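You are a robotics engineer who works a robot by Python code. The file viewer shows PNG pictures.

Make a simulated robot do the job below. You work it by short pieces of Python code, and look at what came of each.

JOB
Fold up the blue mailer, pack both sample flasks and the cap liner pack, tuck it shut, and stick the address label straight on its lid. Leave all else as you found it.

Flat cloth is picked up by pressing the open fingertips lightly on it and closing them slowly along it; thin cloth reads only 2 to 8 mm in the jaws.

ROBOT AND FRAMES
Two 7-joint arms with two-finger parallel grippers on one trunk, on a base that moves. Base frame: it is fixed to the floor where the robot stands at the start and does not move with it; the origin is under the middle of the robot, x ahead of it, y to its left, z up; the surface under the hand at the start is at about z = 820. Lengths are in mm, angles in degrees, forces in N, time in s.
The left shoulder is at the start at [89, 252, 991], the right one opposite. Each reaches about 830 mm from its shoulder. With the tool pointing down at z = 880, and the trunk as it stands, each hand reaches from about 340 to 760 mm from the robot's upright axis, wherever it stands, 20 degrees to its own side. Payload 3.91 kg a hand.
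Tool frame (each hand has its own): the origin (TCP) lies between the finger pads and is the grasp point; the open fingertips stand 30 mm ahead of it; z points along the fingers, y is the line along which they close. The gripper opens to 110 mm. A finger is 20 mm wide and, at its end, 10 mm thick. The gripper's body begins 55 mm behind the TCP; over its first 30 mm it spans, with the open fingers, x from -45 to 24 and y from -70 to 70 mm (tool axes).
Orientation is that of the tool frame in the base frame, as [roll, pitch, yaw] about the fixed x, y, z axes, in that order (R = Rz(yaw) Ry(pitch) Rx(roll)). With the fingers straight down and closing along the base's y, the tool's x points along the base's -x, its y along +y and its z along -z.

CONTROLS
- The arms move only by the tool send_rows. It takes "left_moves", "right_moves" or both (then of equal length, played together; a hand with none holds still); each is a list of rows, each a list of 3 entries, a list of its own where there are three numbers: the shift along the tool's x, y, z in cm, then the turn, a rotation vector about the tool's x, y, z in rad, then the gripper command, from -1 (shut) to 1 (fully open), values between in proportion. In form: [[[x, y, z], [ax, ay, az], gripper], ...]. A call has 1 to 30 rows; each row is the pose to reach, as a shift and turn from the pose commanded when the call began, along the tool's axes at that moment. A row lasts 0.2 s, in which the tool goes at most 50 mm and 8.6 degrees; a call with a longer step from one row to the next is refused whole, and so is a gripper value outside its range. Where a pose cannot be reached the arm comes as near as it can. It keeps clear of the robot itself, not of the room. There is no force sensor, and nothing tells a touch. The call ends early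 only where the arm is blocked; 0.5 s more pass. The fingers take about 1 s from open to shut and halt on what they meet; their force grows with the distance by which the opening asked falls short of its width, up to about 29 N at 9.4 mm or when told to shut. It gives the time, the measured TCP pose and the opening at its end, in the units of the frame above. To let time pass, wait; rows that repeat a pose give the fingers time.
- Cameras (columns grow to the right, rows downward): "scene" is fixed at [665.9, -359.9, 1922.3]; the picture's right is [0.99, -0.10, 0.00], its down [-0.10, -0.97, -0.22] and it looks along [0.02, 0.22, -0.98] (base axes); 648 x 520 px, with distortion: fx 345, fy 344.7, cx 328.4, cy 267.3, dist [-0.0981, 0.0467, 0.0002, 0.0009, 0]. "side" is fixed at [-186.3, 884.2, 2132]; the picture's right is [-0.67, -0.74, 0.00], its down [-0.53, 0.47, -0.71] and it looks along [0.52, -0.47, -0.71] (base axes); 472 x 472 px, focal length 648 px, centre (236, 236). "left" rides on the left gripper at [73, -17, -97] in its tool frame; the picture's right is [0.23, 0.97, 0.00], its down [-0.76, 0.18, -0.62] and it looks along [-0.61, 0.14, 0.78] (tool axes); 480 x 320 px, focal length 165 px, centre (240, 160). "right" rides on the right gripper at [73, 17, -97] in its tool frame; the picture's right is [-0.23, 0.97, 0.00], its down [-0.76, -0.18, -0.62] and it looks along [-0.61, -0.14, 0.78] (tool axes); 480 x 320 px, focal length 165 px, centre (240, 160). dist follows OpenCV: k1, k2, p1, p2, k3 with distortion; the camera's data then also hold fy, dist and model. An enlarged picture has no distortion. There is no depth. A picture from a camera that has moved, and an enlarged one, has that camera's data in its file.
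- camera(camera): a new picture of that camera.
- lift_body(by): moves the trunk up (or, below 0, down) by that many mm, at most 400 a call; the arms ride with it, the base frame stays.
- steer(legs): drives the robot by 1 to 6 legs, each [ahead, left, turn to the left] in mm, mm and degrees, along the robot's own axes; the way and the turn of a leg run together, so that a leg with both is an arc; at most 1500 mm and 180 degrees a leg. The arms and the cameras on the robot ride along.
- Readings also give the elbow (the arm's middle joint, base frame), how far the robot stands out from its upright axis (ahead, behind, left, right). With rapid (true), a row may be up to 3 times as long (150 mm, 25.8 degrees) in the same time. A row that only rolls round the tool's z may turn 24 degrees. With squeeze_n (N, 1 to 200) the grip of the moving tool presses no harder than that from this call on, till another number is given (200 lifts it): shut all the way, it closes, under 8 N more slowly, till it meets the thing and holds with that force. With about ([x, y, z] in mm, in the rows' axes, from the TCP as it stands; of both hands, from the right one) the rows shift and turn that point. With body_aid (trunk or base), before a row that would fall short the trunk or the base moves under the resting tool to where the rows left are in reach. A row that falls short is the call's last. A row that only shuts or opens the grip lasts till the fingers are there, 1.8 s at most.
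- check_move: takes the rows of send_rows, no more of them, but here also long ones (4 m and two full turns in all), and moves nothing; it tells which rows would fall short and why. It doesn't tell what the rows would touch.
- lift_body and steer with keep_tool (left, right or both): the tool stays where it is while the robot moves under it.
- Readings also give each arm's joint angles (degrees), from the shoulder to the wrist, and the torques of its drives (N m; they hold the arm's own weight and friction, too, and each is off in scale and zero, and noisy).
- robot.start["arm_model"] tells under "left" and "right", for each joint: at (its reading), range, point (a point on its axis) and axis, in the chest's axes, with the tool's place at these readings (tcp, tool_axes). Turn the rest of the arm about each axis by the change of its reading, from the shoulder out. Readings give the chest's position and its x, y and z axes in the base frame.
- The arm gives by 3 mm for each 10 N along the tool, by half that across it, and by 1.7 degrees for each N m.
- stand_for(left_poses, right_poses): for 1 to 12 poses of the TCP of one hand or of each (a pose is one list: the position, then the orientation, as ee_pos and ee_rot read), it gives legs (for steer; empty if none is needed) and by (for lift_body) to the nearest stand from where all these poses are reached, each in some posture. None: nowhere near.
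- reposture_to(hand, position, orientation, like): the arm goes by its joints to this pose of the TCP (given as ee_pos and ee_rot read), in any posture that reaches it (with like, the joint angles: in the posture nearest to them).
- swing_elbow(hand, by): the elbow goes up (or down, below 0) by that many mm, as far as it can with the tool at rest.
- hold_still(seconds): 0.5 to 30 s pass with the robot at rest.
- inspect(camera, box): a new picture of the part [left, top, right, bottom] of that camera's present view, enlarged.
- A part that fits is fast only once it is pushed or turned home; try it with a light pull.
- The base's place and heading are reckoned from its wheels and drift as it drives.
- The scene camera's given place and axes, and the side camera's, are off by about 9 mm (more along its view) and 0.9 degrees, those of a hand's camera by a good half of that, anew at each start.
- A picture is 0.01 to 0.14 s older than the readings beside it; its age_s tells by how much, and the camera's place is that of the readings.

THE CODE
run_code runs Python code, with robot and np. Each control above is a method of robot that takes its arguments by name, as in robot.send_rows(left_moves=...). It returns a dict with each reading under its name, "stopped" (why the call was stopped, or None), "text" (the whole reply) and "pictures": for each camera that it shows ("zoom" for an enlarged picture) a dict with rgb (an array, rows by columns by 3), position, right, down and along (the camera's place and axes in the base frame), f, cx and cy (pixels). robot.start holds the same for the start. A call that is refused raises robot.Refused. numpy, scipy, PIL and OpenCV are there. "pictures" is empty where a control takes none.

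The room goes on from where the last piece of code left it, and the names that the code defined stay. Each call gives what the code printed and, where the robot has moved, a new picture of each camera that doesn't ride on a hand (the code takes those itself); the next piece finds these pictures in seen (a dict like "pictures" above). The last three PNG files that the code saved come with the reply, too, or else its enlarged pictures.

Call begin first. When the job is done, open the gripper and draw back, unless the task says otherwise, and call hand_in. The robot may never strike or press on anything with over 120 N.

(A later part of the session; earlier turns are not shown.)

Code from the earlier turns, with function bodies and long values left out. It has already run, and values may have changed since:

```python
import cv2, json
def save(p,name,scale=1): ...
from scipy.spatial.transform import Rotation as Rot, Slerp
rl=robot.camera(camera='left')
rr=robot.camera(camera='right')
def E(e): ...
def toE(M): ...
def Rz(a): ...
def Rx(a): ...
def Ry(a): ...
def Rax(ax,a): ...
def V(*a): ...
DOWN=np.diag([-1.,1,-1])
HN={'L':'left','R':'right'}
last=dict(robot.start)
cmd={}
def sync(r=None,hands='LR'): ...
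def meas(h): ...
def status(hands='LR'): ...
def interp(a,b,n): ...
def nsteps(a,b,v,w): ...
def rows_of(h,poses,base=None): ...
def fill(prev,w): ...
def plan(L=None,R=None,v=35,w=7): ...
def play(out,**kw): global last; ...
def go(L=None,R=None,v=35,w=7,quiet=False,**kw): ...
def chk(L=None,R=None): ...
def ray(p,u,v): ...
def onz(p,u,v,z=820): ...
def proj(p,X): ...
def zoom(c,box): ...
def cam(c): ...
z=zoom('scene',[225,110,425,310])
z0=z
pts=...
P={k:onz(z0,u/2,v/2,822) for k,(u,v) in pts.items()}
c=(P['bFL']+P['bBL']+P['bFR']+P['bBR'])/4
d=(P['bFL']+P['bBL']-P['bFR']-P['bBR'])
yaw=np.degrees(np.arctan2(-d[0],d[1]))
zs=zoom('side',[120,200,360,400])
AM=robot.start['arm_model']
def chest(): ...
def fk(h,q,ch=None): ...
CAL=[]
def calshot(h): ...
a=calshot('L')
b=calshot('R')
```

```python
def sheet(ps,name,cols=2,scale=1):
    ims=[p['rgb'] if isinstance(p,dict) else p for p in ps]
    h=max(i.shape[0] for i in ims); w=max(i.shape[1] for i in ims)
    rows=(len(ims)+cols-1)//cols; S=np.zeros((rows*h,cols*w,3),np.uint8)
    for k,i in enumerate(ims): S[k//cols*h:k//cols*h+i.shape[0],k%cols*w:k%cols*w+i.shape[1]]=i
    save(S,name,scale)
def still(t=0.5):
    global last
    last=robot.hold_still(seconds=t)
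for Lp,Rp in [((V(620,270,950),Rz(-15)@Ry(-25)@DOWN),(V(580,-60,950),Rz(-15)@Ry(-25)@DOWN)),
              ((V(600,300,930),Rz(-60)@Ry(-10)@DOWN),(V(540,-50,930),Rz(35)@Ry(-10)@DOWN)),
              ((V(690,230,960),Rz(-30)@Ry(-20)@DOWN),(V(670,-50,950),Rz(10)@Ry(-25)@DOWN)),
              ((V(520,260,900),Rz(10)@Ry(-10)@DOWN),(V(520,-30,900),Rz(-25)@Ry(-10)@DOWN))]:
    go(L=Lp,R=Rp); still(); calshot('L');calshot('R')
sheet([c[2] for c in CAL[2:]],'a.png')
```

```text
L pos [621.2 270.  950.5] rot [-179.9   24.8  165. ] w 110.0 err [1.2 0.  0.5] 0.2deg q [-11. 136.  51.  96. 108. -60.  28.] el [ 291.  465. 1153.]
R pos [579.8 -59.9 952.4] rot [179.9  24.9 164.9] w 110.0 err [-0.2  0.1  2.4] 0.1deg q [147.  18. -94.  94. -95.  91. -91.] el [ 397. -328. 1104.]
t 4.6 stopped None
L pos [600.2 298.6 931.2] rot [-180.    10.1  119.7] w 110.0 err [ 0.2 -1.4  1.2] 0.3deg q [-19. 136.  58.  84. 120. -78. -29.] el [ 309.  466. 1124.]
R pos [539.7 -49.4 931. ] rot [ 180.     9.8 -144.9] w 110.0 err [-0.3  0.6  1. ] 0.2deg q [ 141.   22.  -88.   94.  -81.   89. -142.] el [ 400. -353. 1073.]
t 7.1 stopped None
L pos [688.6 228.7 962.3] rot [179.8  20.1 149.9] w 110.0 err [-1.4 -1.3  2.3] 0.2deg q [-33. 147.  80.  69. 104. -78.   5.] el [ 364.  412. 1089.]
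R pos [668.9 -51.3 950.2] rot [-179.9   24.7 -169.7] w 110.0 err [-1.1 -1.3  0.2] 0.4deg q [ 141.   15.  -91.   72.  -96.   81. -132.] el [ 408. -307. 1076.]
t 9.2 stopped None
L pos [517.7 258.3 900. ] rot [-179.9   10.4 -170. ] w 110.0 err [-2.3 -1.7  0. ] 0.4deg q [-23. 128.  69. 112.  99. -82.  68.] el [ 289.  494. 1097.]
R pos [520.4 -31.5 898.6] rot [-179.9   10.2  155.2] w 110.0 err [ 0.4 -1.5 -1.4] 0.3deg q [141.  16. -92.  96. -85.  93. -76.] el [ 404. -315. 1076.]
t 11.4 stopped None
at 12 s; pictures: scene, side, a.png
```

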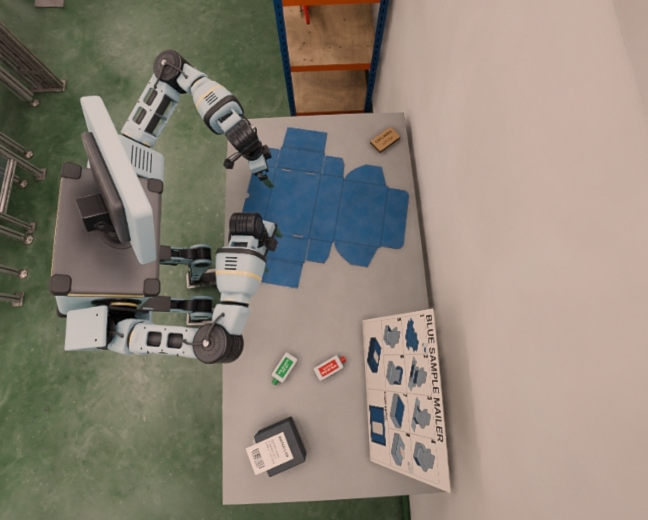

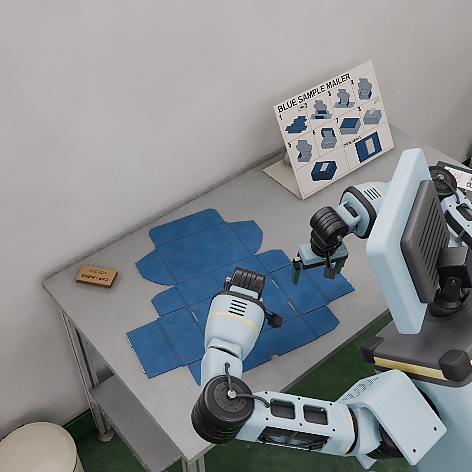

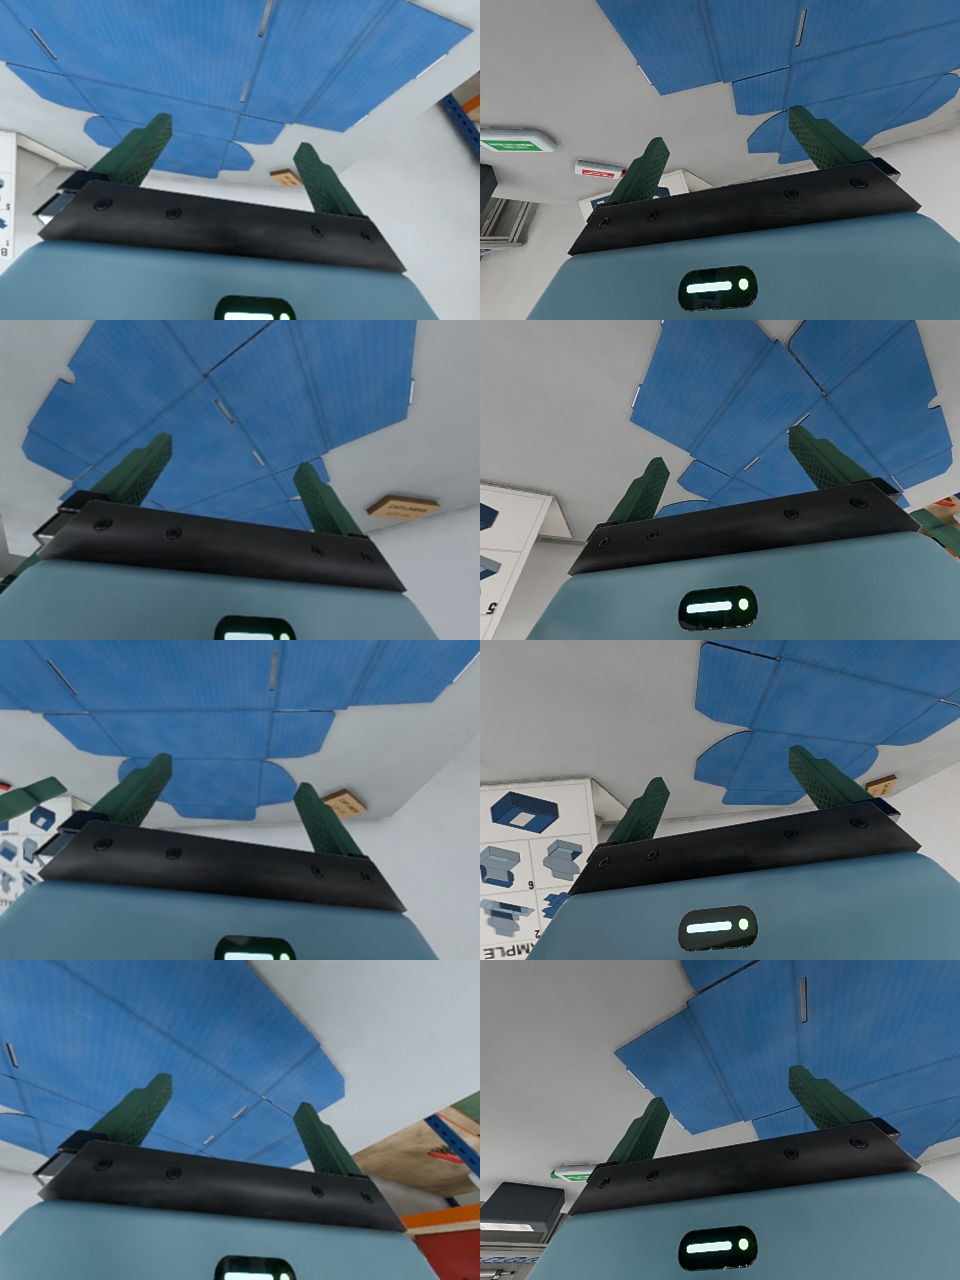

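```python
from scipy.optimize import least_squares
from scipy.ndimage import map_coordinates
CORR={k:np.zeros(6) for k in ('scene','side','left','right')}
def fix(p,c,corr=None):
    d=CORR[c] if corr is None else corr
    A=np.stack([p['right'],p['down'],p['along']],1).astype(float)
    u,_,vt=np.linalg.svd(A);A=u@vt
    q=dict(p); q['position']=np.array(p['position'])+A@d[:3]
    A=A@Rot.from_rotvec(np.radians(d[3:])).as_matrix()
    q['right'],q['down'],q['along']=A.T; q['cam']=c; q['raw']=p
    q['cx']=p['cx']-0.5; q['cy']=p['cy']-0.5
    return q
G=dict(fx=161.,ey=195.5,ex=144.,ec=175.,ix=74.5,iy=290.5,bx=162.,dx1=232.5,dx2=287.5,dy=185.,dx3=313.5,ty=111.,tx=395.,e0=85.)
def outline(g):
    S=[]
    for s in (1,-1):
        S+=[((-g['fx'],s*15),(-g['fx'],s*115)),((-g['ex']+2,s*g['ey']),(-88,s*g['ey'])),
            ((-g['ix'],s*212),(-g['ix'],s*287)),((g['ix'],s*212),(g['ix'],s*287)),((-22,s*g['iy']),(22,s*g['iy'])),((-72,s*g['iy']),(-63,s*g['iy'])),((63,s*g['iy']),(72,s*g['iy'])),
            ((88,s*g['ey']),(g['ex']-2,s*g['ey'])),((236,s*g['dy']),(284,s*g['dy'])),((g['dx2']+2,s*(g['dy']-2*72/26)),(g['dx3']-3,s*(113+3*72/26))),
            ((326,s*g['ty']),(372,s*g['ty'])),((g['tx'],0),(g['tx'],s*85))]
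    out=[];dirs=[]
    for a,b in S:
        a=np.array(a,float);b=np.array(b,float)
        for t in np.linspace(0,1,7): out.append(a+(b-a)*t); dirs.append((b-a)/np.linalg.norm(b-a))
    return np.c_[np.array(out),np.zeros(len(out))],np.c_[np.array(dirs),np.zeros(len(out))]
def blueness(rgb):
    f=rgb.astype(float)+8; return (f[...,2]-f[...,0])/(f[...,2]+f[...,0])
def find_edges(p,X,D,rng):
    uv=proj(p,X); t=proj(p,X+D)-uv; t/=np.linalg.norm(t,axis=1)[:,None]; n=np.c_[-t[:,1],t[:,0]]
    f=p['rgb'].astype(float); B=f[...,2]-f[...,0]; Bn=blueness(p['rgb']); H,W=B.shape; s=np.arange(-rng,rng+.01,.25); res=[]
    for i in range(len(X)):
        if (X[i]-p['position'])@p['along']<20: continue
        q=uv[i]+s[:,None]*n[i]
        if q.min()<1 or q[:,0].max()>W-2 or q[:,1].max()>H-2: continue
        if p['cam'] in('left','right') and q[:,1].max()>200: continue
        b=map_coordinates(B,[q[:,1],q[:,0]],order=1); bn=map_coordinates(Bn,[q[:,1],q[:,0]],order=1); r=map_coordinates(f[...,0],[q[:,1],q[:,0]],order=1)
        if bn[0]<bn[-1]: b=b[::-1];bn=bn[::-1];r=r[::-1];q=q[::-1]
        if bn[0]<0.28 or bn[-1]>0.12 or r[-1]<95 or b[0]<35: continue
        mid=(b[:3].mean()+b[-3:].mean())/2; k=np.where((b[:-1]>=mid)&(b[1:]<mid))[0]
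        if len(k)!=1: continue
        k=k[0]; a=(b[k]-mid)/(b[k]-b[k+1]); res.append((i,q[k]+a*(q[k+1]-q[k]),n[i]))
    return res
views=[(HN[h],p) for h,_,p in CAL]+[('left',rl['pictures']['left']),('right',rr['pictures']['right']),('scene',z0),('side',zs)]
gk=['fx','ey','ix','iy','dy','ty','tx']
def unpack(x):
    g=dict(G); g.update(zip(gk,x[28:])); return {k:x[4+6*i:10+6*i] for i,k in enumerate(CORR)},g
x=np.r_[589.3,130,822,-15.26,np.zeros(24),[G[k] for k in gk]]; x0=x.copy()
for rng in (14,12,8,5,4,4):
    cr,g=unpack(x); X,D=outline(g); X=X@Rz(x[3]).T+x[:3]; D=D@Rz(x[3]).T
    obs=[find_edges(fix(p,c,cr[c]),X,D,rng*(1 if c in('left','right') else 1.5)) for c,p in views]
    def res(x):
        cr,g=unpack(x); X,_=outline(g); X=X@Rz(x[3]).T+x[:3]; o=[]
        for (c,p),ob in zip(views,obs):
            if not ob: continue
            uv=proj(fix(p,c,cr[c]),X[[a[0] for a in ob]])
            o.append(((uv-np.array([a[1] for a in ob]))*np.array([a[2] for a in ob])).sum(1))
        pr=np.r_[np.tile([5,5,7,.55,.55,.55],2),np.tile([3,3,3,.33,.33,.33],2)]
        return np.r_[np.concatenate(o),x[4:28]/pr*1.,(x[28:]-x0[28:])/3]
    s=least_squares(res,x,loss='soft_l1',f_scale=.7); x=s.x
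    print(rng,[len(o) for o in obs],np.round(np.median(abs(s.fun)),2),x[:4])
cr,g=unpack(x); print({k:np.round(v,2).tolist() for k,v in cr.items()},g)
```

```text
14 [51, 18, 50, 28, 27, 23, 51, 26, 11, 13, 15, 16, 166, 39] 0.54 [591.6 152.2 823.1 -14.9]
12 [71, 49, 79, 64, 26, 46, 64, 49, 12, 41, 25, 53, 167, 46] 0.26 [595.3 158.  826.8 -14.7]
8 [78, 53, 89, 72, 45, 54, 68, 56, 14, 46, 27, 54, 166, 60] 0.26 [595.7 158.6 827.4 -14.7]
5 [78, 53, 91, 75, 52, 63, 68, 57, 15, 46, 32, 54, 168, 102] 0.26 [595.6 158.5 827.2 -14.7]
4 [80, 54, 91, 75, 54, 66, 68, 57, 15, 47, 32, 55, 167, 123] 0.22 [595.6 158.5 827.1 -14.7]
4 [80, 54, 91, 75, 53, 65, 68, 57, 15, 47, 32, 55, 168, 161] 0.21 [595.6 158.5 827.2 -14.7]
{'scene': [1.31, -7.08, 1.47, 1.08, 0.17, -0.43], 'side': [-2.57, -8.03, 4.12, 0.67, -0.05, 0.41], 'left': [0.85, 1.59, -0.29, 0.49, -0.01, 0.07], 'right': [-3.53, 8.32, -0.21, 0.51, 0.33, 0.62]} {'fx': np.float64(163.34798803427768), 'ey': np.float64(198.18260650375692), 'ex': 144.0, 'ec': 175.0, 'ix': np.float64(76.45278631909596), 'iy': np.float64(294.3819208881369), 'bx': 162.0, 'dx1': 232.5, 'dx2': 287.5, 'dy': np.float64(186.87009683832613), 'dx3': 313.5, 'ty': np.float64(108.9279851193301), 'tx': np.float64(396.25148389235966), 'e0': 85.0}
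at 12 s; pictures: none, as the robot has not moved
```

```python
go(L=(V(520,300,900),Rz(-15)@DOWN,0),R=(V(520,-200,900),DOWN,0))
go(L=(V(440,420,875),Rz(-15)@DOWN,0),R=(V(520,-200,875),DOWN,0))
done={'L':False,'R':False}
for z in np.arange(862,843,-1.5):
    a={h:(V(*cmd[h][0][:2],z),) for h in 'LR' if not done[h]}
    if not a: break
    go(**a,quiet=True); still()
    print(z,[(h,meas(h)[0],np.array(last[HN[h]+'_joint torques'][:4])) for h in 'LR'])
    for h in a:
        if meas(h)[0][2]-z>2.5: done[h]=True
```

```text
L pos [521.  298.9 901.2] rot [180.   -0.1 164.8] w 0.0 err [ 1.  -1.1  1.2] 0.2deg q [-26. 126.  71. 103. 106. -90.  32.] el [ 289.  503. 1082.]
R pos [ 521.3 -200.8  900.3] rot [ 179.7    0.  -179.8] w 0.0 err [ 1.3 -0.8  0.3] 0.4deg q [ 138.   42.  -88.  103.  -79.   97. -119.] el [ 349. -455. 1047.]
t 13.3 stopped None
L pos [441.2 420.7 874.8] rot [-179.9    0.   164.8] w 0.0 err [ 1.2  0.7 -0.2] 0.2deg q [-20. 101.  66. 115. 100. -96.  20.] el [ 173.  574. 1029.]
R pos [ 519.6 -202.2  875.3] rot [ 179.8    0.  -179.9] w 0.0 err [-0.4 -2.2  0.3] 0.2deg q [ 137.   43.  -91.  105.  -81.   94. -118.] el [ 348. -461. 1040.]
t 14.6 stopped None
862.0 [('L', array([440. , 420.2, 861.9]), array([10.7,  5.6,  7.2, -1.1])), ('R', array([ 520.6, -201.9,  861.8]), array([16.4, -0.5,  7.8, -1.6]))]
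860.5 [('L', array([441.2, 419.8, 859.4]), array([11. ,  6.5,  7.2, -1.3])), ('R', array([ 520.3, -201.3,  860.5]), array([16.1,  0. ,  8. , -1.8]))]
859.0 [('L', array([440.6, 421. , 859.3]), array([10.9,  5.9,  7.2, -1.2])), ('R', array([ 519.8, -199.2,  858.2]), array([16.1, -0.8,  7.9, -1.6]))]
857.5 [('L', array([441.6, 420.3, 858.7]), array([10.6,  6.3,  6.8, -1.2])), ('R', array([ 519.9, -200.2,  855.6]), array([16.2, -0. ,  8. , -1.7]))]
856.0 [('L', array([440.8, 421.2, 855.1]), array([11. ,  5.9,  7. , -1.3])), ('R', array([ 519.3, -199.7,  854.8]), array([16.2, -0.3,  8.1, -1.7]))]
854.5 [('L', array([440.8, 419.1, 854.9]), array([11.1,  6.2,  7.2, -0.9])), ('R', array([ 519.5, -201. ,  855.3]), array([16.4, -0.2,  8. , -1.6]))]
853.0 [('L', array([440.2, 419.7, 852.4]), array([11. ,  5.9,  6.8, -1.2])), ('R', array([ 519. , -200.9,  852. ]), array([16.6,  0.2,  8. , -1.6]))]
851.5 [('L', array([439.9, 420.9, 851.5]), array([11.1,  5.9,  7.4, -1.3])), ('R', array([ 520.5, -200.8,  851.6]), array([16.4, -0.5,  7.9, -1.5]))]
850.0 [('L', array([440.6, 421.1, 850.9]), array([10.8,  6.1,  7.3, -0.9])), ('R', array([ 521. , -200.1,  849.8]), array([14.7,  0.8,  6.5, -1.4]))]
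848.5 [('L', array([440.1, 419.6, 850.5]), array([10.1,  5.4,  6.2, -0.2])), ('R', array([ 521. , -200.1,  849.8]), array([13.4, -0.7,  5.8, -1.6]))]
847.0 [('L', array([440.1, 419.6, 850.5]), array([ 9.4,  6.3,  5.7, -0.4])), ('R', array([ 521. , -200.1,  849.8]), array([12.7, -0.7,  5.2, -1.2]))]
at 26 s; pictures: scene, side
```

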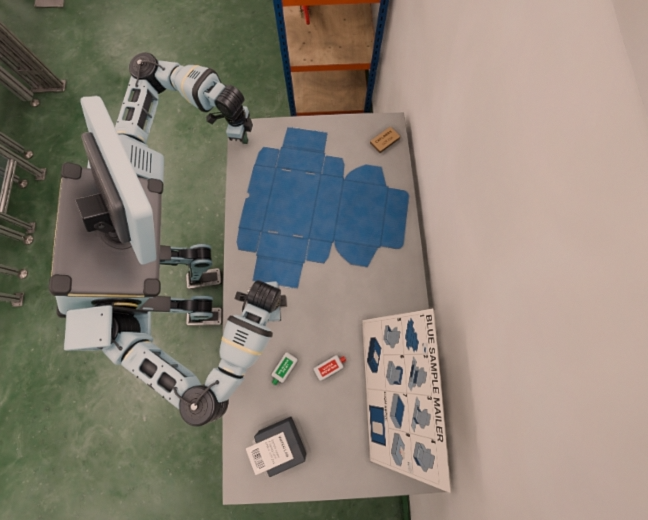

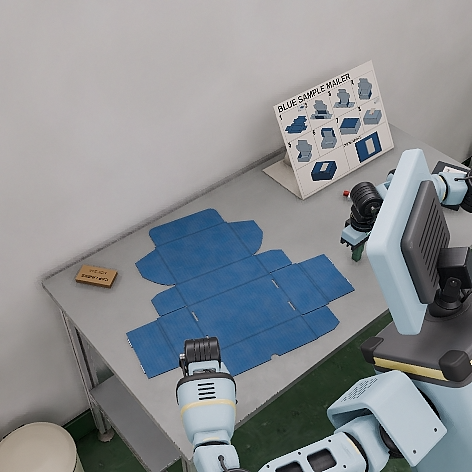

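```python
go(L=(V(440,420,853),),R=(V(520,-200,853),)); still()
a=calshot('L');b=calshot('R'); save(a,'a.png',2); save(b,'b.png',2)
save(zoom('side',[120,320,200,400]),'c.png',2)
```

```text
L pos [440.  420.8 853.8] rot [180.   -0.1 164.9] w 0.0 err [0.  0.8 0.8] 0.1deg q [-22. 101.  64. 116.  98. -93.  20.] el [ 173.  571. 1024.]
R pos [ 520.4 -201.   850.6] rot [ 179.9    0.1 -179.9] w 0.0 err [ 0.4 -1.  -2.4] 0.2deg q [ 135.   43.  -92.  105.  -83.   92. -118.] el [ 348. -456. 1030.]
t 26.4 stopped None
at 27 s; pictures: scene, side, a.png, b.png, c.png
```

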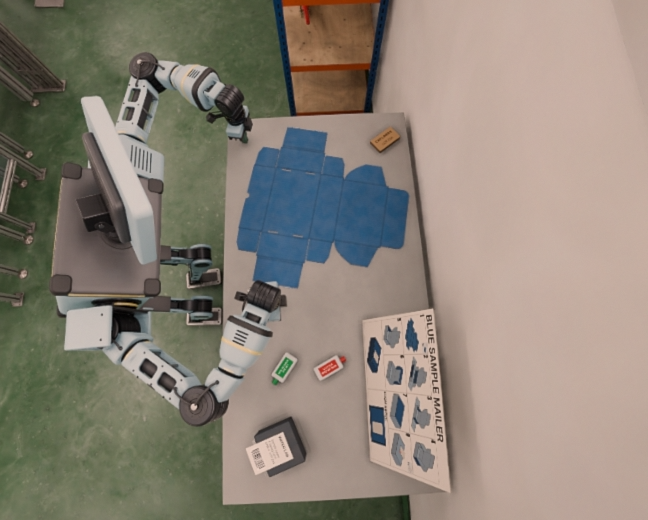

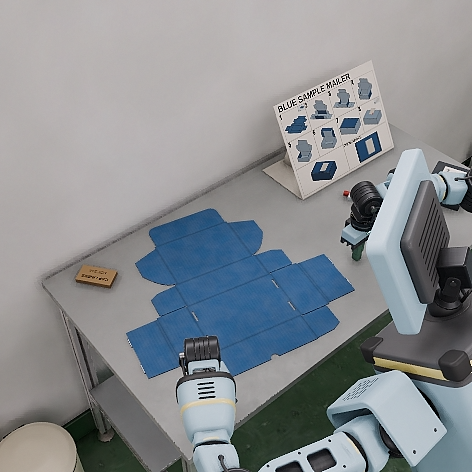

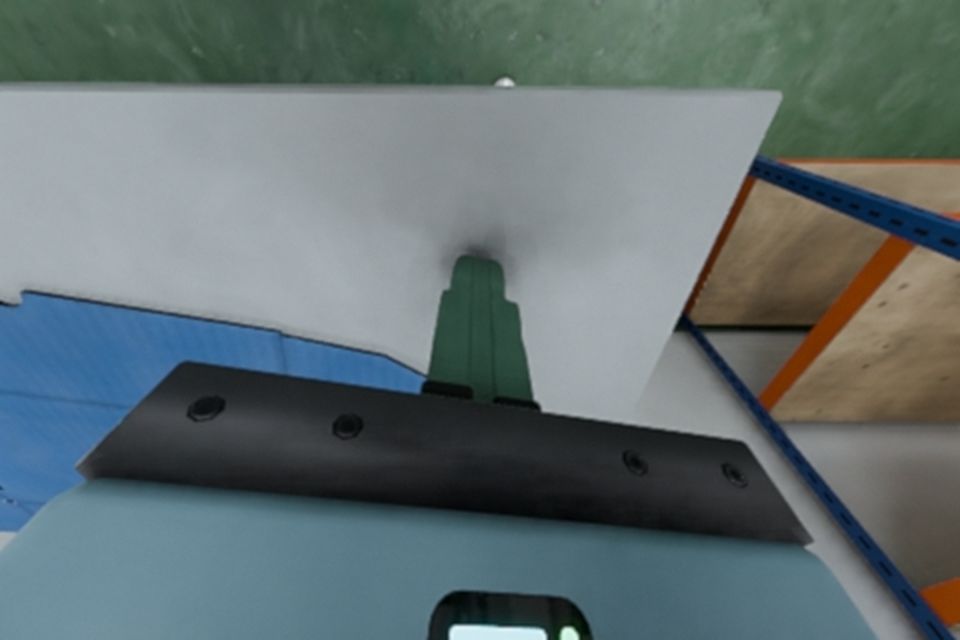

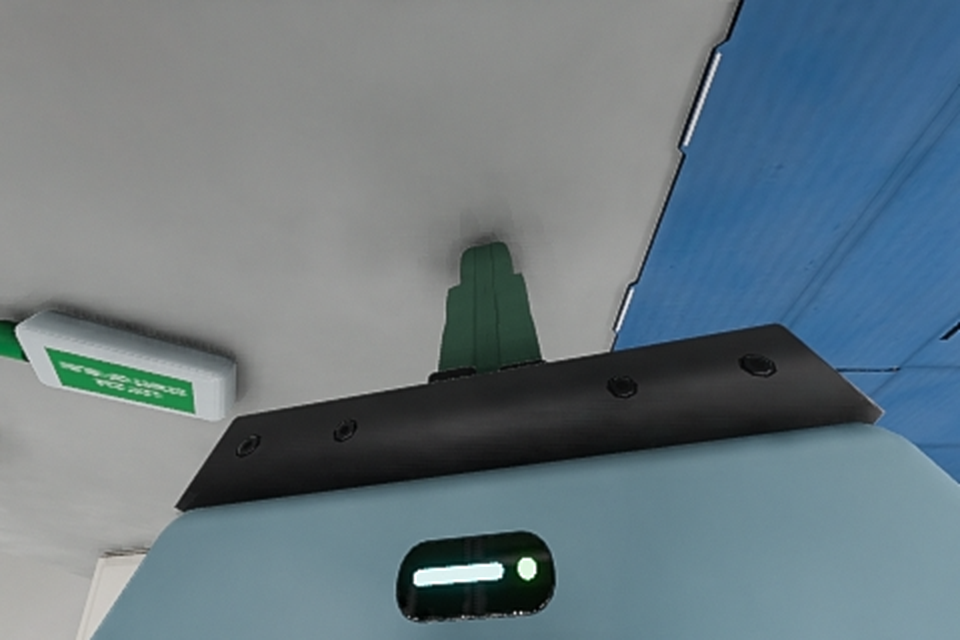

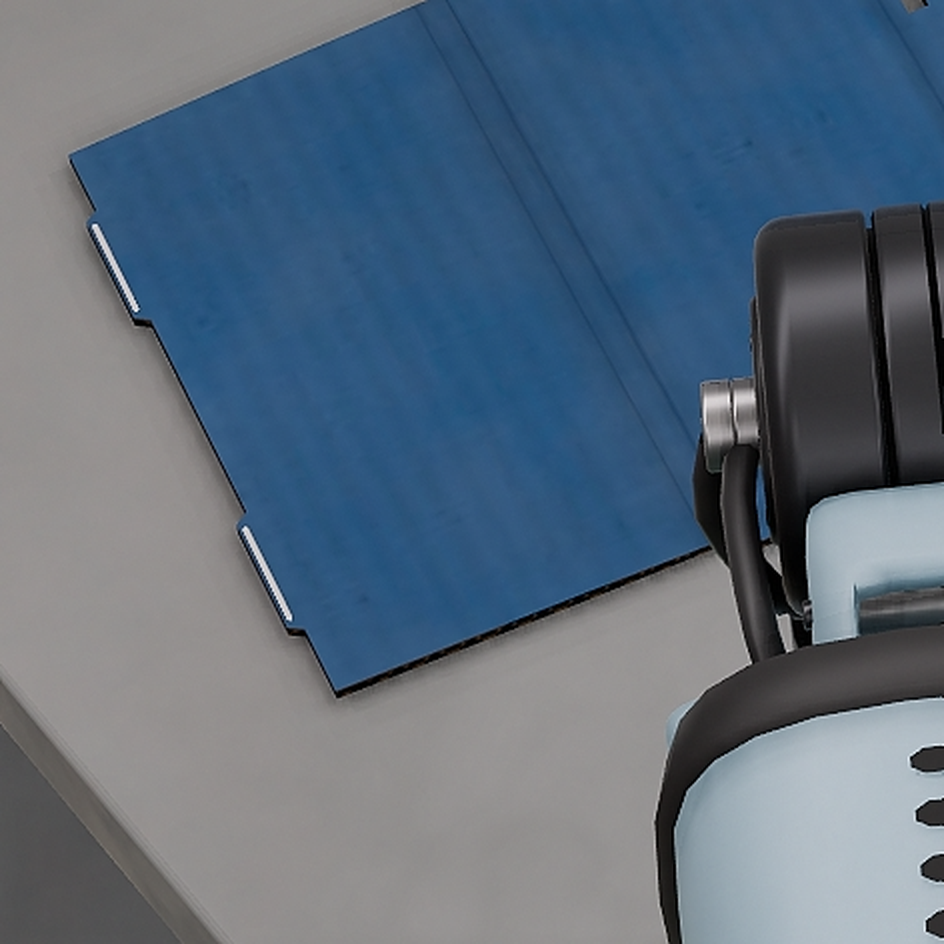

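```python
G=dict(bx=82.,by=123.,hF=81.,fy=122.,el=75.,ec=17.,hB=81.5,lid=159.,ly=114.,dl=72.5,d1=69.,d2=124.,d3=151.,tl=75.,ty=110.,hS=81.,sp=7.5,il=82.,ix=76.,sx=82.)
def panels(g):
    bx,by=g['bx'],g['by']; Pn={}
    Pn['base']=(None,None,None,[(-bx,-by),(bx,-by),(bx,by),(-bx,by)])
    fx=bx+g['hF']; kx=bx+g['hB']; lx=kx+g['lid']; tx=lx+g['tl']; fy=g['fy']; ly=g['ly']; ty=g['ty']
    Pn['F']=('base',(-bx,0),(0,1),[(-bx,-fy),(-fx,-fy),(-fx,-11),(-fx+10,0),(-fx,11),(-fx,fy),(-bx,fy)])
    Pn['B']=('base',(bx,0),(0,-1),[(bx,-fy),(kx,-fy),(kx,fy),(bx,fy)])
    Pn['LID']=('B',(kx,0),(0,-1),[(kx,-ly),(lx,-ly),(lx,ly),(kx,ly)])
    Pn['T']=('LID',(lx,0),(0,-1),[(lx,-ty),(tx-20,-ty),(tx-6,-ty+6),(tx,-ty+20),(tx,ty-20),(tx-6,ty-6),(tx-20,ty),(lx,ty)])
    for n,s in (('L',1),('R',-1)):
        ey=fy+g['el']
        Pn['EF'+n]=('F',(0,s*fy),(s,0),[(-bx-3,s*fy),(-bx-3,s*ey),(-fx+2+g['ec'],s*ey),(-fx+2,s*(ey-20)),(-fx+2,s*fy)])
        Pn['EB'+n]=('B',(0,s*fy),(s,0),[(bx+3,s*fy),(bx+3,s*ey),(kx-2-g['ec'],s*ey),(kx-2,s*(ey-20)),(kx-2,s*fy)])
        dy=ly+g['dl']
        Pn['D'+n]=('LID',(0,s*ly),(s,0),[(kx+2,s*ly),(kx+11,s*(ly+27)),(kx+34,s*(ly+53)),(kx+g['d1'],s*dy),(kx+g['d2'],s*dy),(kx+g['d3'],s*ly)])
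        y1=by+g['hS'];y2=y1+g['sp'];y3=y2+g['il'];sx=g['sx'];ix=g['ix']
        Pn['S'+n]=('base',(0,s*by),(s,0),[(-sx,s*by),(-sx,s*y1),(sx,s*y1),(sx,s*by)])
        Pn['P'+n]=('S'+n,(0,s*y1),(s,0),[(-ix,s*y1),(-ix,s*y2),(ix,s*y2),(ix,s*y1)])
        Pn['I'+n]=('P'+n,(0,s*y2),(s,0),[(-ix,s*y2),(-ix,s*y3),(ix,s*y3),(ix,s*y2)])
    return Pn
PN=list(panels(G))
def frames(st,g=None):
    Pn=panels(g or G); T={}
    for k,(par,o,a,_) in Pn.items():
        if par is None: T[k]=(Rz(st['yaw'])@Ry(st.get('pitch',0))@Rx(st.get('roll',0)),V(st['x'],st['y'],st['z'])); continue
        R0,t0=T[par]; r=Rax([a[0],a[1],0],st.get(k,0)); o=V(o[0],o[1],0)
        T[k]=(R0@r,R0@(o-r@o)+t0)
    return T,Pn
def world(st,g=None):
    T,Pn=frames(st,g); return {k:np.c_[np.array(Pn[k][3],float),np.zeros(len(Pn[k][3]))]@T[k][0].T+T[k][1] for k in Pn}
FREE={'F':[1,4],'T':[0,3,6],'EF':[1,2,3],'EB':[1,2,3],'D':[3,4],'I':[0,1,2],'S':[]}
def edgepts(st,g=None,n=7):
    Wd=world(st,g); X=[];D=[]
    for k,poly in Wd.items():
        for e in FREE.get(k,FREE.get(k[:-1],[])):
            a,b=poly[e],poly[(e+1)%len(poly)]
            ts=np.linspace(.1,.9,n)
            if k[0]=='I' and e==1: ts=[.03,.07,.4,.5,.6,.93,.97]
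            for t in ts: X.append(a+(b-a)*t); D.append((b-a)/np.linalg.norm(b-a))
    return np.array(X),np.array(D)
def overlay(p,st,name=None,scale=2,extra=None,keys=None):
    im=cv2.resize(p['rgb'],None,fx=scale,fy=scale,interpolation=cv2.INTER_CUBIC).copy()
    polys=[v for k,v in world(st).items() if keys is None or k in keys] if st else []
    for col,ps in (((255,255,0),polys),((255,0,0),extra or [])):
      for poly in ps:
        for a,b in zip(poly,np.roll(poly,-1,0)):
            X=a+(b-a)*np.linspace(0,1,8)[:,None]; X=X[(X-p['position'])@p['along']>15]
            if len(X)<2: continue
            uv=(proj(p,X)+.5)*scale-.5
            cv2.polylines(im,[np.clip(uv*16,-1e6,1e6).astype(np.int32)],False,col,1,cv2.LINE_AA,4)
    if name: save(im,name)
    return im
views=[(HN[h],p) for h,_,p in CAL]+[('left',rl['pictures']['left']),('right',rr['pictures']['right']),('scene',z0),('side',zs)]
gk=['hF','el','ix','il','dl','ty','tl','d3','ec']; ak=['F','B','LID','T','EFL','EFR','EBL','EBR','DL','DR','SL','SR','IL','IR']
def unpack(x):
    g=dict(G); g.update(zip(gk,x[28:])); st=dict(zip(['x','y','z','yaw'],x[:4])); st.update(zip(ak,x[28+len(gk):]))
    return {k:x[4+6*i:10+6*i] for i,k in enumerate(CORR)},g,st
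x=np.r_[x[:28],[G[k] for k in gk],np.ones(len(ak))]; x[2]=823; x0=x.copy()
for rng in (8,5,4,4):
    cr,g,st=unpack(x); X,D=edgepts(st,g)
    obs=[find_edges(fix(p,c,cr[c]),X,D,rng*(1 if c in('left','right') else 1.5)) for c,p in views]
    def res(x):
        cr,g,st=unpack(x); X,_=edgepts(st,g); o=[]
        for (c,p),ob in zip(views,obs):
            if not ob: continue
            uv=proj(fix(p,c,cr[c]),X[[a[0] for a in ob]])
            o.append(((uv-np.array([a[1] for a in ob]))*np.array([a[2] for a in ob])).sum(1))
        pr=np.r_[np.tile([5,5,7,.55,.55,.55],2),np.tile([3,3,3,.33,.33,.33],2)]
        return np.r_[np.concatenate(o),x[4:28]/pr*1.,(x[28:]-x0[28:])/4,(x[2]-822.8)*3]
    s=least_squares(res,x,loss='soft_l1',f_scale=.7); x=s.x
    print(rng,[len(o) for o in obs],np.round(np.median(abs(s.fun)),2),x[:4])
cr,g,st=unpack(x); rd=lambda d:{k:round(float(v),1) for k,v in d.items()}
print({k:np.round(v,2).tolist() for k,v in cr.items()},rd(g),rd(st))
for h,m,p in CAL[-2:]:
    q=fix(p,HN[h],cr[HN[h]]); print(h,proj(q,m[0]+m[1]@V(10,0,30))*2,proj(p,m[0]+m[1]@V(10,0,30))*2)
```

```text
8 [91, 46, 92, 72, 51, 65, 80, 74, 28, 33, 21, 3, 52, 45, 183, 162] 0.31 [595.6 158.8 823.  -14.8]
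5 [92, 50, 94, 75, 57, 74, 82, 77, 30, 37, 21, 5, 54, 46, 187, 166] 0.3 [595.6 158.8 823.  -14.8]
4 [91, 51, 96, 76, 57, 76, 83, 78, 28, 36, 21, 5, 55, 47, 187, 169] 0.3 [595.5 158.8 823.1 -14.8]
4 [90, 51, 96, 76, 56, 76, 83, 78, 28, 38, 21, 5, 55, 47, 187, 169] 0.3 [595.6 158.8 823.1 -14.8]
{'scene': [6.17, -6.84, -6.68, 0.96, 0.03, -0.39], 'side': [4.26, -4.8, -4.06, 0.73, -0.27, 0.65], 'left': [1.94, -0.39, 0.6, 0.47, 0.05, 0.23], 'right': [-5.18, 4.18, 0.98, 0.24, 0.36, 0.77]} {'bx': 82.0, 'by': 123.0, 'hF': 81.3, 'fy': 122.0, 'el': 77.4, 'ec': 16.8, 'hB': 81.5, 'lid': 159.0, 'ly': 114.0, 'dl': 74.1, 'd1': 69.0, 'd2': 124.0, 'd3': 155.8, 'tl': 78.1, 'ty': 109.8, 'hS': 81.0, 'sp': 7.5, 'il': 85.0, 'ix': 77.0, 'sx': 82.0} {'x': 595.6, 'y': 158.8, 'z': 823.1, 'yaw': -14.8, 'F': 0.3, 'B': -0.9, 'LID': 1.6, 'T': -0.7, 'EFL': 0.9, 'EFR': -1.0, 'EBL': 1.0, 'EBR': -0.2, 'DL': 1.2, 'DR': 0.1, 'SL': 0.9, 'SR': 0.6, 'IL': -0.8, 'IR': -2.4}
L [[478.2 255.1]] [[484.4 252.7]]
R [[482.2 245. ]] [[474.3 254.9]]
at 27 s; pictures: none, as the robot has not moved
```

```python
CORR.update(cr)
def zoom(c,box): return fix(robot.inspect(camera=c,box=[int(b) for b in box])['pictures']['zoom'],c)
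def cam(c): return fix(robot.camera(camera=c)['pictures'][c],c)
def zat(c,X,half):
    p=dict(robot.start['pictures'][c]) if c in('scene','side') else robot.camera(camera=c)['pictures'][c]
    p=fix(p,c); u,v=proj(p,X)[0]; H,W=p['rgb'].shape[:2]; r=half*p['f']/((X-p['position'])@p['along'])
    return zoom(c,[max(0,u-r*W/H),max(0,v-r),min(W,u+r*W/H),min(H,v+r)])
ST={k:float(st[k]) for k in ('x','y','z','yaw')}
def B2W(X,Y,Z=0,st=None):
    st=st or ST; return V(st['x'],st['y'],820)+Rz(st['yaw'])@V(X,Y,Z)
def W2B(p,st=None):
    st=st or ST; return (np.array(p)-V(st['x'],st['y'],820))@Rz(st['yaw'])
def rect(p,X0,X1,Y0,Y1,Z=3,s=4,step=20):
    xs=np.arange(X0,X1,1/s); ys=np.arange(Y1,Y0,-1/s); XX,YY=np.meshgrid(xs,ys)
    Wp=np.c_[XX.ravel(),YY.ravel(),np.full(XX.size,Z)]@Rz(ST['yaw']).T+V(ST['x'],ST['y'],820)
    uv=proj(p,Wp).reshape(*XX.shape,2).astype(np.float32); im=cv2.remap(p['rgb'],uv[...,0],uv[...,1],cv2.INTER_CUBIC)
    im=np.clip(im.astype(float)*1.4,0,255).astype(np.uint8)
    for X in np.arange(np.ceil(X0/step)*step,X1,step):
        cv2.putText(im,'%d'%X,(int((X-X0)*s)-10,12),0,.4,(255,255,0),1)
        for Y in np.arange(np.ceil(Y0/step)*step,Y1,step): cv2.circle(im,(int((X-X0)*s),int((Y1-Y)*s)),1,(255,255,0),-1)
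    for Y in np.arange(np.ceil(Y0/step)*step,Y1,step): cv2.putText(im,'%d'%Y,(0,int((Y1-Y)*s)+4),0,.4,(255,255,0),1)
    return im
save(rect(zat('scene',B2W(0,190),130),-170,170,90,310),'a.png')
save(rect(zat('scene',B2W(280,100),130),140,410,0,210),'b.png')
save(rect(zat('scene',B2W(0,-190),130),-170,170,-310,-90),'c.png')
```

```text
at 27 s; pictures: a.png, b.png, c.png
```

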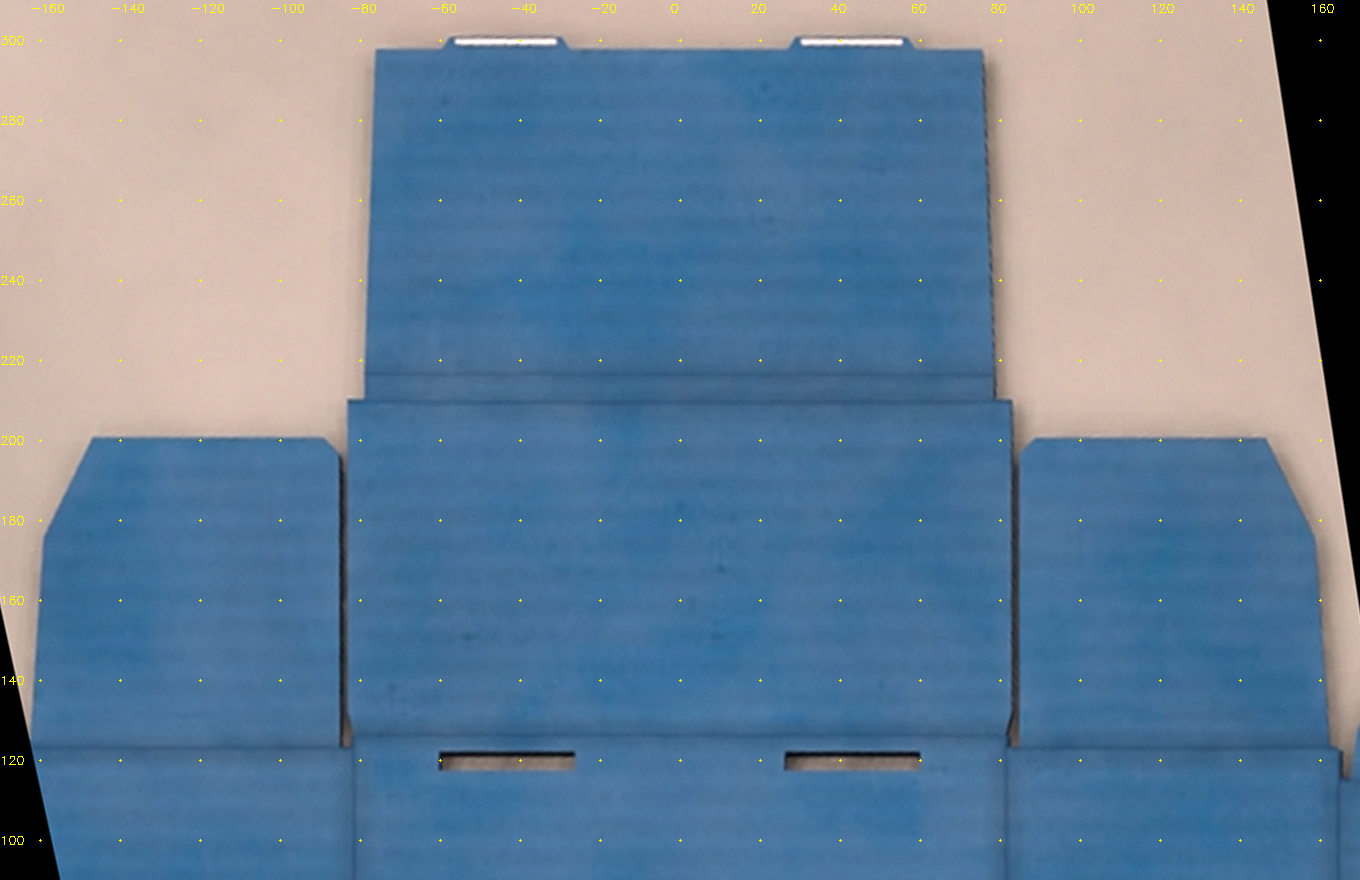

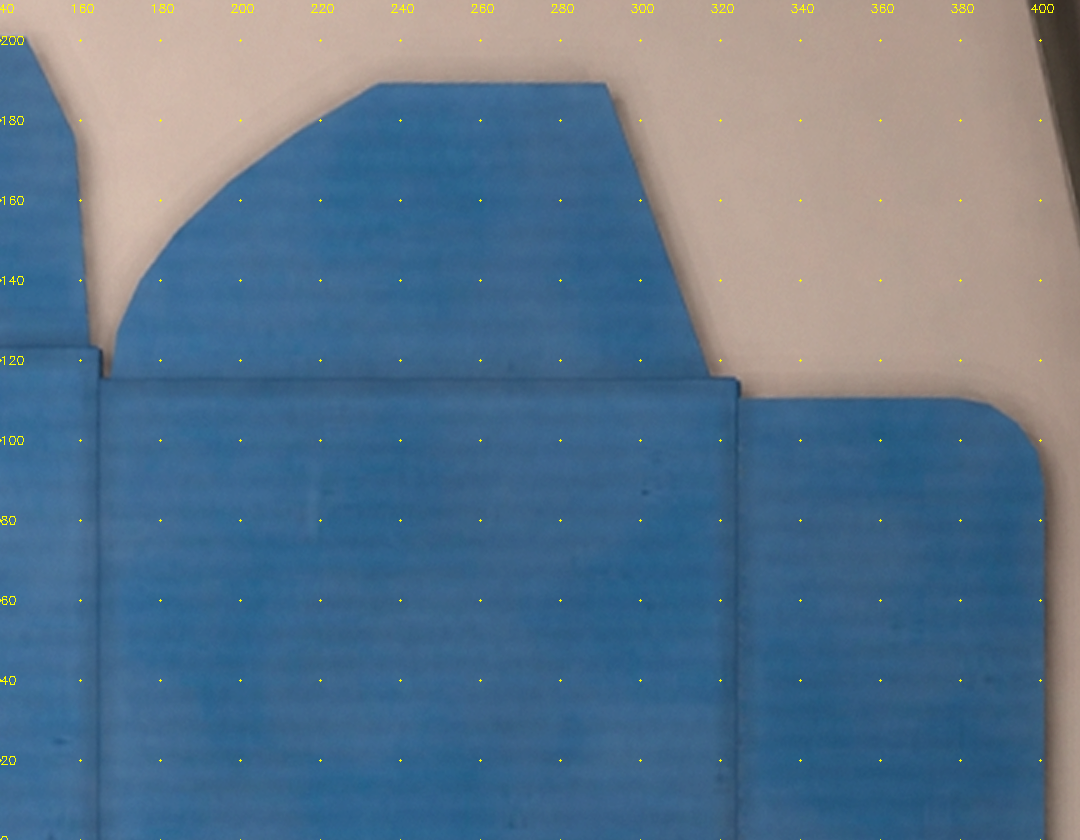

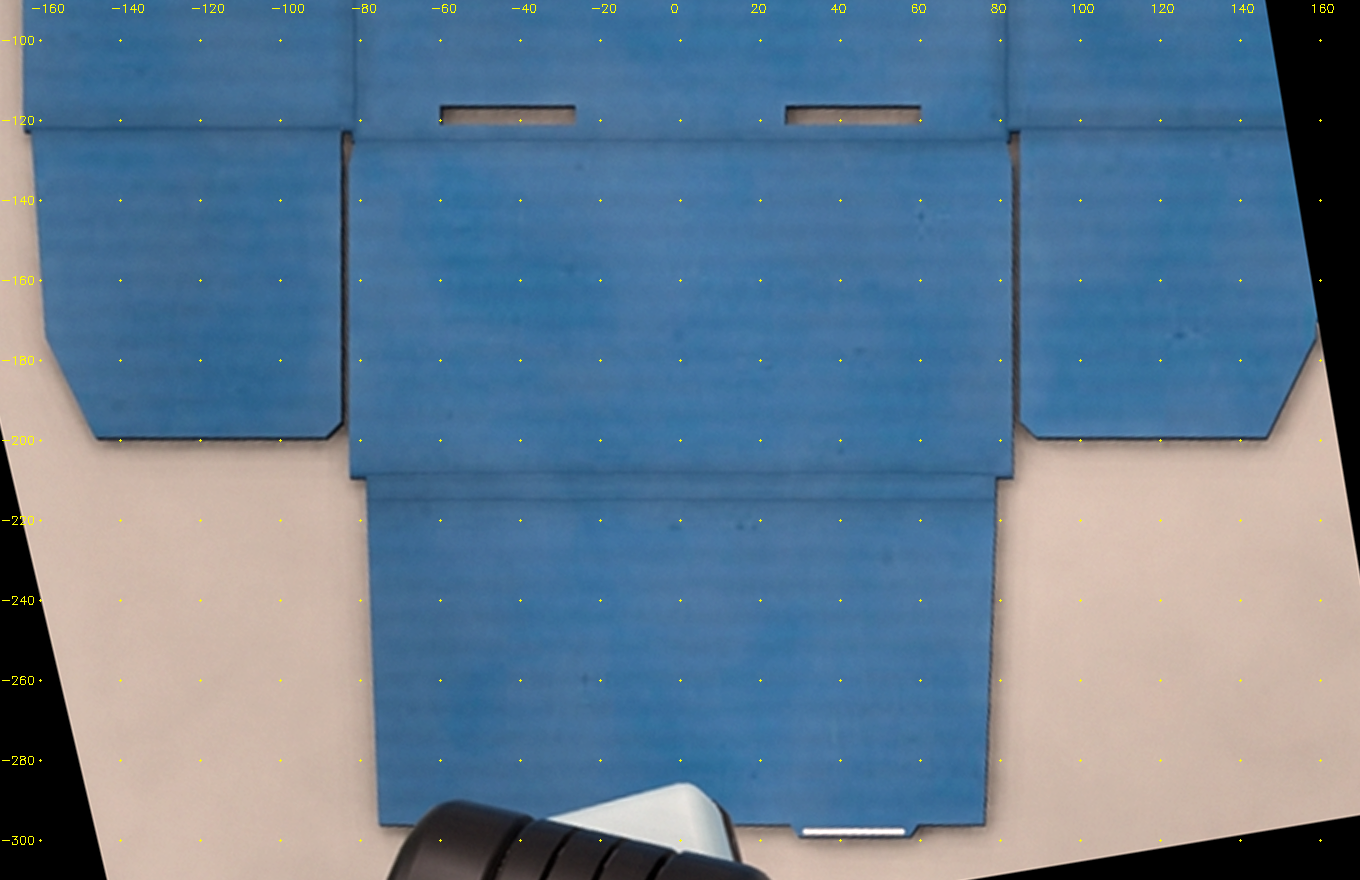

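```python
G.update(bx=81.5,by=125.5,hF=82.5,fy=122.5,el=77.5,ec=15.,hB=83.,lid=160.,ly=114.8,dl=73.7,d1=69.5,d2=127.,d3=152.5,tl=76.5,ty=109.5,hS=83.3,sp=6.6,il=81.3,ix=76.5,sx=83.)
ST['y']+=0.5
go(L=(V(440,420,950),),R=(V(520,-200,1000),))
r=robot.lift_body(by=120); last=r; sync(); print(r['text'])
H1=np.array([[0,1,0],[-1,0,0],[0,0,1.]])
def ori(z,y):
    z=np.array(z,float); z/=np.linalg.norm(z); y=np.array(y,float); y-=z*(y@z); y/=np.linalg.norm(y); return np.stack([np.cross(y,z),y,z],1)
chk(R=(V(650,-200,1150),ori([1,0,0],[0,1,0])))
```

```text
L pos [438.9 418.  951. ] rot [180.   -0.1 164.9] w 0.0 err [-1.1 -2.   1. ] 0.1deg q [ -16.  105.   74.  110.  106. -106.   21.] el [ 183.  566. 1050.]
R pos [ 518.4 -200.8  998.3] rot [ 179.8    0.1 -179.9] w 0.0 err [-1.6 -0.8 -1.7] 0.2deg q [ 148.   39.  -85.   95.  -71.  106. -120.] el [ 345. -437. 1094.]
t 28.4 stopped None
time: 30.4
left_ee_pos: [440.0, 420.5, 1069.7]
left_ee_rot: [180.0, 0.2, 164.8]
left_grip_width: 0.0
left_joint angles: [5.2, 115.8, 34.5, 105.9, 114.6, -90.7, 13.8]
left_joint torques: [11.08, 10.71, 7.06, -3.03, 0.2, -0.03, -0.09]
left_elbow: [157.4, 541.1, 1241.8]
right_ee_pos: [520.8, -200.1, 1119.2]
right_ee_rot: [179.9, -0.1, -179.8]
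right_grip_width: 0.0
right_joint angles: [131.1, 35.2, -71.7, 89.5, -79.4, 114.8, -121.8]
right_joint torques: [17.47, -0.8, 7.59, -1.83, 0.07, 0.23, 0.07]
right_elbow: [349.3, -419.9, 1174.3]
trunk travel left (down, up): [-370.0, 144.0]
robot x, y, heading: [-1.4, -2.7, -0.1]
stands out: [572.0, 301.0, 622.0, 497.0]
chest position: [52.2, 0.8, 1115.6]
chest axes: [[0.872, 0.0, -0.4895], [0.0, 1.0, -0.0001], [0.4895, 0.0001, 0.872]]
right hand would fall short: row 1 (row 1: joint 5 at its end (1 is at the shoulder); short by 7.0 mm and 5.0 degrees; another posture of the arm reaches the last pose; with body_aid the robot looks for a place from which the rows are in reach)
at 30 s; pictures: scene, side
```

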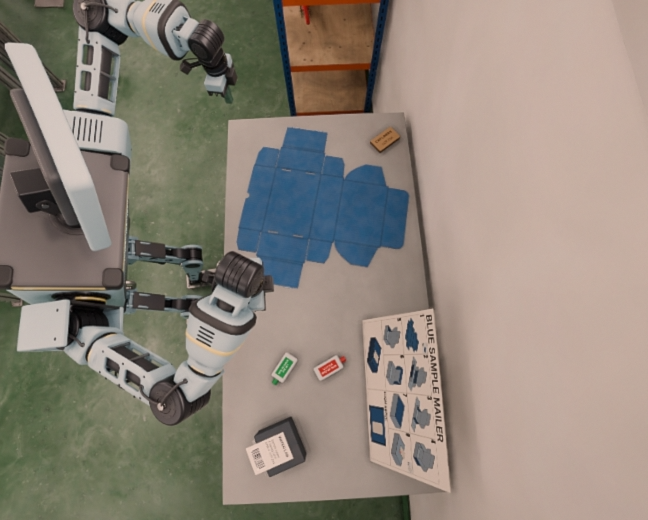

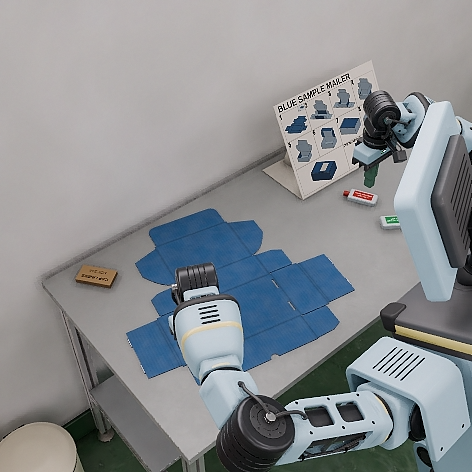

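```python
RNG=np.array(AM['left']['range'])
def ik(h,p,M,q0,ch=None,iters=60,pull=0.0):
    q=np.array(q0,float); mid=RNG.mean(1); hw=(RNG[:,1]-RNG[:,0])/2
    for it in range(iters):
        t,R_,pp,ax=fk(h,q,ch); e=np.r_[(p-t)/200,Rot.from_matrix(M@R_.T).as_rotvec()]
        J=np.r_[np.cross(ax,t-pp).T/200,ax.T]; Ji=J.T@np.linalg.inv(J@J.T+1e-4*np.eye(6))
        u=(q-mid)/hw; gq=-pull*np.sign(u)*abs(u)**5
        dq=Ji@e+(np.eye(7)-Ji@J)@gq*(it<iters-8); dq*=min(1,.35/max(1e-9,abs(dq).max()))
        q=np.clip(q+np.degrees(dq),RNG[:,0],RNG[:,1])
        if pull==0 and np.linalg.norm(e)<1e-4: break
    return q,np.linalg.norm(e)
def iks(h,p,M,n=14,ch=None,show=True):
    rs=np.random.RandomState(0); out=[]
    for i in range(n):
        q,e=ik(h,p,M,RNG[:,0]+(RNG[:,1]-RNG[:,0])*(.15+.7*rs.rand(7)),ch,pull=.3)
        if e<3e-3 and not any(abs(q-o).max()<25 for o in out): out.append(q)
    if show:
        for q in out: print(h,q.round(0),'margin %.0f'%min((q-RNG[:,0]).min(),(RNG[:,1]-q).min()),'elbow',fk(h,q,ch)[2][3].round(0))
    return out
def Q(h): return np.array(last[HN[h]+'_joint angles'])
iks('R',V(650,-200,1150),ori([1,0,0],[0,1,0])); print()
iks('R',V(600,-100,1100),ori([.6,.8,0],[0,0,1]));print()
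iks('R',V(550,0,860),DOWN);print()
iks('L',V(550,250,860),DOWN);
chk(R=(V(600,-100,1100),ori([.6,.8,0],[-.8,.6,0])))
```

```text
R [-34. 136.  66. 115.   9. -66. 104.] margin 11 elbow [ 308. -462. 1210.]
R [ 93.  38. -49. 115.   2. -70.  58.] margin 29 elbow [ 328. -436. 1002.]
R [ 78.  20. -25. 115.  -3. -70.  32.] margin 29 elbow [ 326. -350.  916.]

R [  80.   39.  -39.  110. -109.   31.  -93.] margin 34 elbow [ 295. -446.  954.]
R [ 89.  45. -51. 110.  70. -22.  94.] margin 34 elbow [ 296. -471.  995.]
R [ 131.   51. -105.  110.  122.   10.   63.] margin 34 elbow [ 298. -493. 1143.]
R [ 69.  20. -17. 110.  66. -52.  74.] margin 34 elbow [ 294. -359.  883.]
R [ 130.   51. -105.  110.  -57.   -9. -119.] margin 34 elbow [ 298. -493. 1141.]
R [-34. 134.  54. 110. 110.  21.  83.] margin 13 elbow [ 298. -474. 1203.]

R [ 118.    8.  -98.   75.  -90.   82. -113.] margin 31 elbow [ 403. -268. 1092.]
R [114.   8. -92.  75.  85. -86.  67.] margin 29 elbow [ 402. -270. 1073.]

L [ 116.   44.  -95.   93.  -93.   83. -130.] margin 32 elbow [ 329.  462. 1088.]
L [112.  44. -89.  93.  84. -86.  49.] margin 29 elbow [ 327.  463. 1072.]
every row is in reach
at 30 s; pictures: scene, side
```

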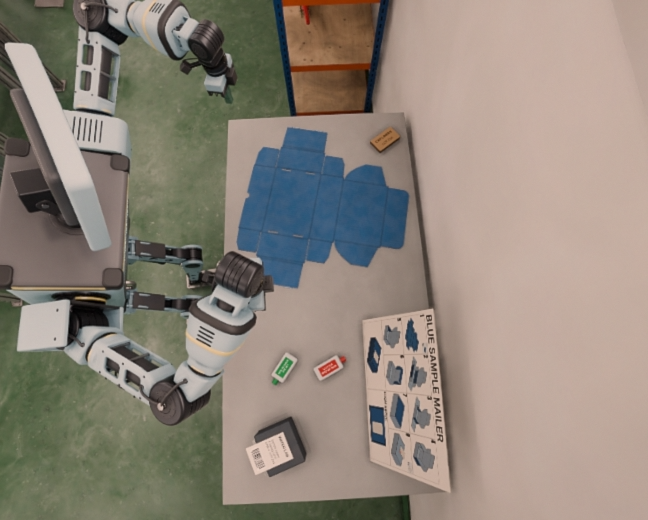

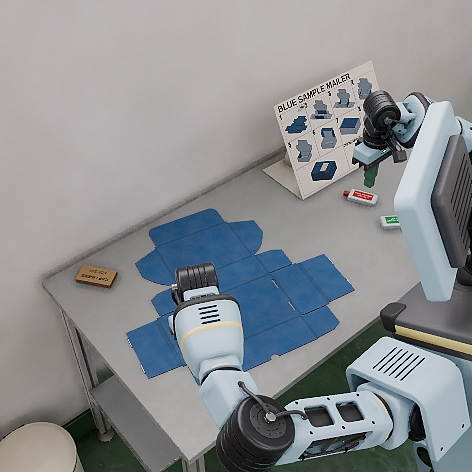

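```python
def rect2(p,O,ex,ey,a0,a1,b0,b1,s=3,step=20):
    xs=np.arange(a0,a1,1/s); ys=np.arange(b1,b0,-1/s); XX,YY=np.meshgrid(xs,ys)
    Wp=O+XX.reshape(-1,1)*ex+YY.reshape(-1,1)*ey
    uv=proj(p,Wp).reshape(*XX.shape,2).astype(np.float32); im=cv2.remap(p['rgb'],uv[...,0],uv[...,1],cv2.INTER_CUBIC)
    im=np.clip(im.astype(float)*1.3,0,255).astype(np.uint8)
    for X in np.arange(np.ceil(a0/step)*step,a1,step):
        cv2.putText(im,'%d'%X,(int((X-a0)*s)-10,12),0,.4,(255,255,0),1)
        for Y in np.arange(np.ceil(b0/step)*step,b1,step): cv2.circle(im,(int((X-a0)*s),int((b1-Y)*s)),1,(255,255,0),-1)
    for Y in np.arange(np.ceil(b0/step)*step,b1,step): cv2.putText(im,'%d'%Y,(0,int((b1-Y)*s)+4),0,.4,(255,255,0),1)
    return im
go(R=(V(690,-200,1150),ori([.6,.8,0],[-.8,.6,0]),110)); still()
p,M=meas('R'); save(rect2(zat('scene',p-M[:,2]*110,170),p,M[:,2],M[:,1],-300,50,-120,120),'a.png')
go(R=(None,ori([.6,.8,0],[0,0,1]),110)); still()
p,M=meas('R'); save(rect2(zat('scene',p-M[:,2]*110,170),p,M[:,2],M[:,0],-300,50,-120,120),'b.png')
```

```text
R pos [ 647.5 -201.  1142.7] rot [ 158.8   67.8 -158.4] w 87.5 err [-42.5  -1.   -7.3] 24.5deg q [ 113.   52.  -63.   97.  -90.   43. -173.] el [ 294. -500. 1094.]
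t 33.2 stopped None
R pos [ 649.2 -202.3 1143.3] rot [110.9  -8.3 131.1] w 109.3 err [-40.8  -2.3  -6.7] 24.7deg q [113.  53. -64.  97. -90.  43. -82.] el [ 293. -503. 1097.]
t 36.7 stopped None
at 37 s; pictures: scene, side, a.png, b.png
```

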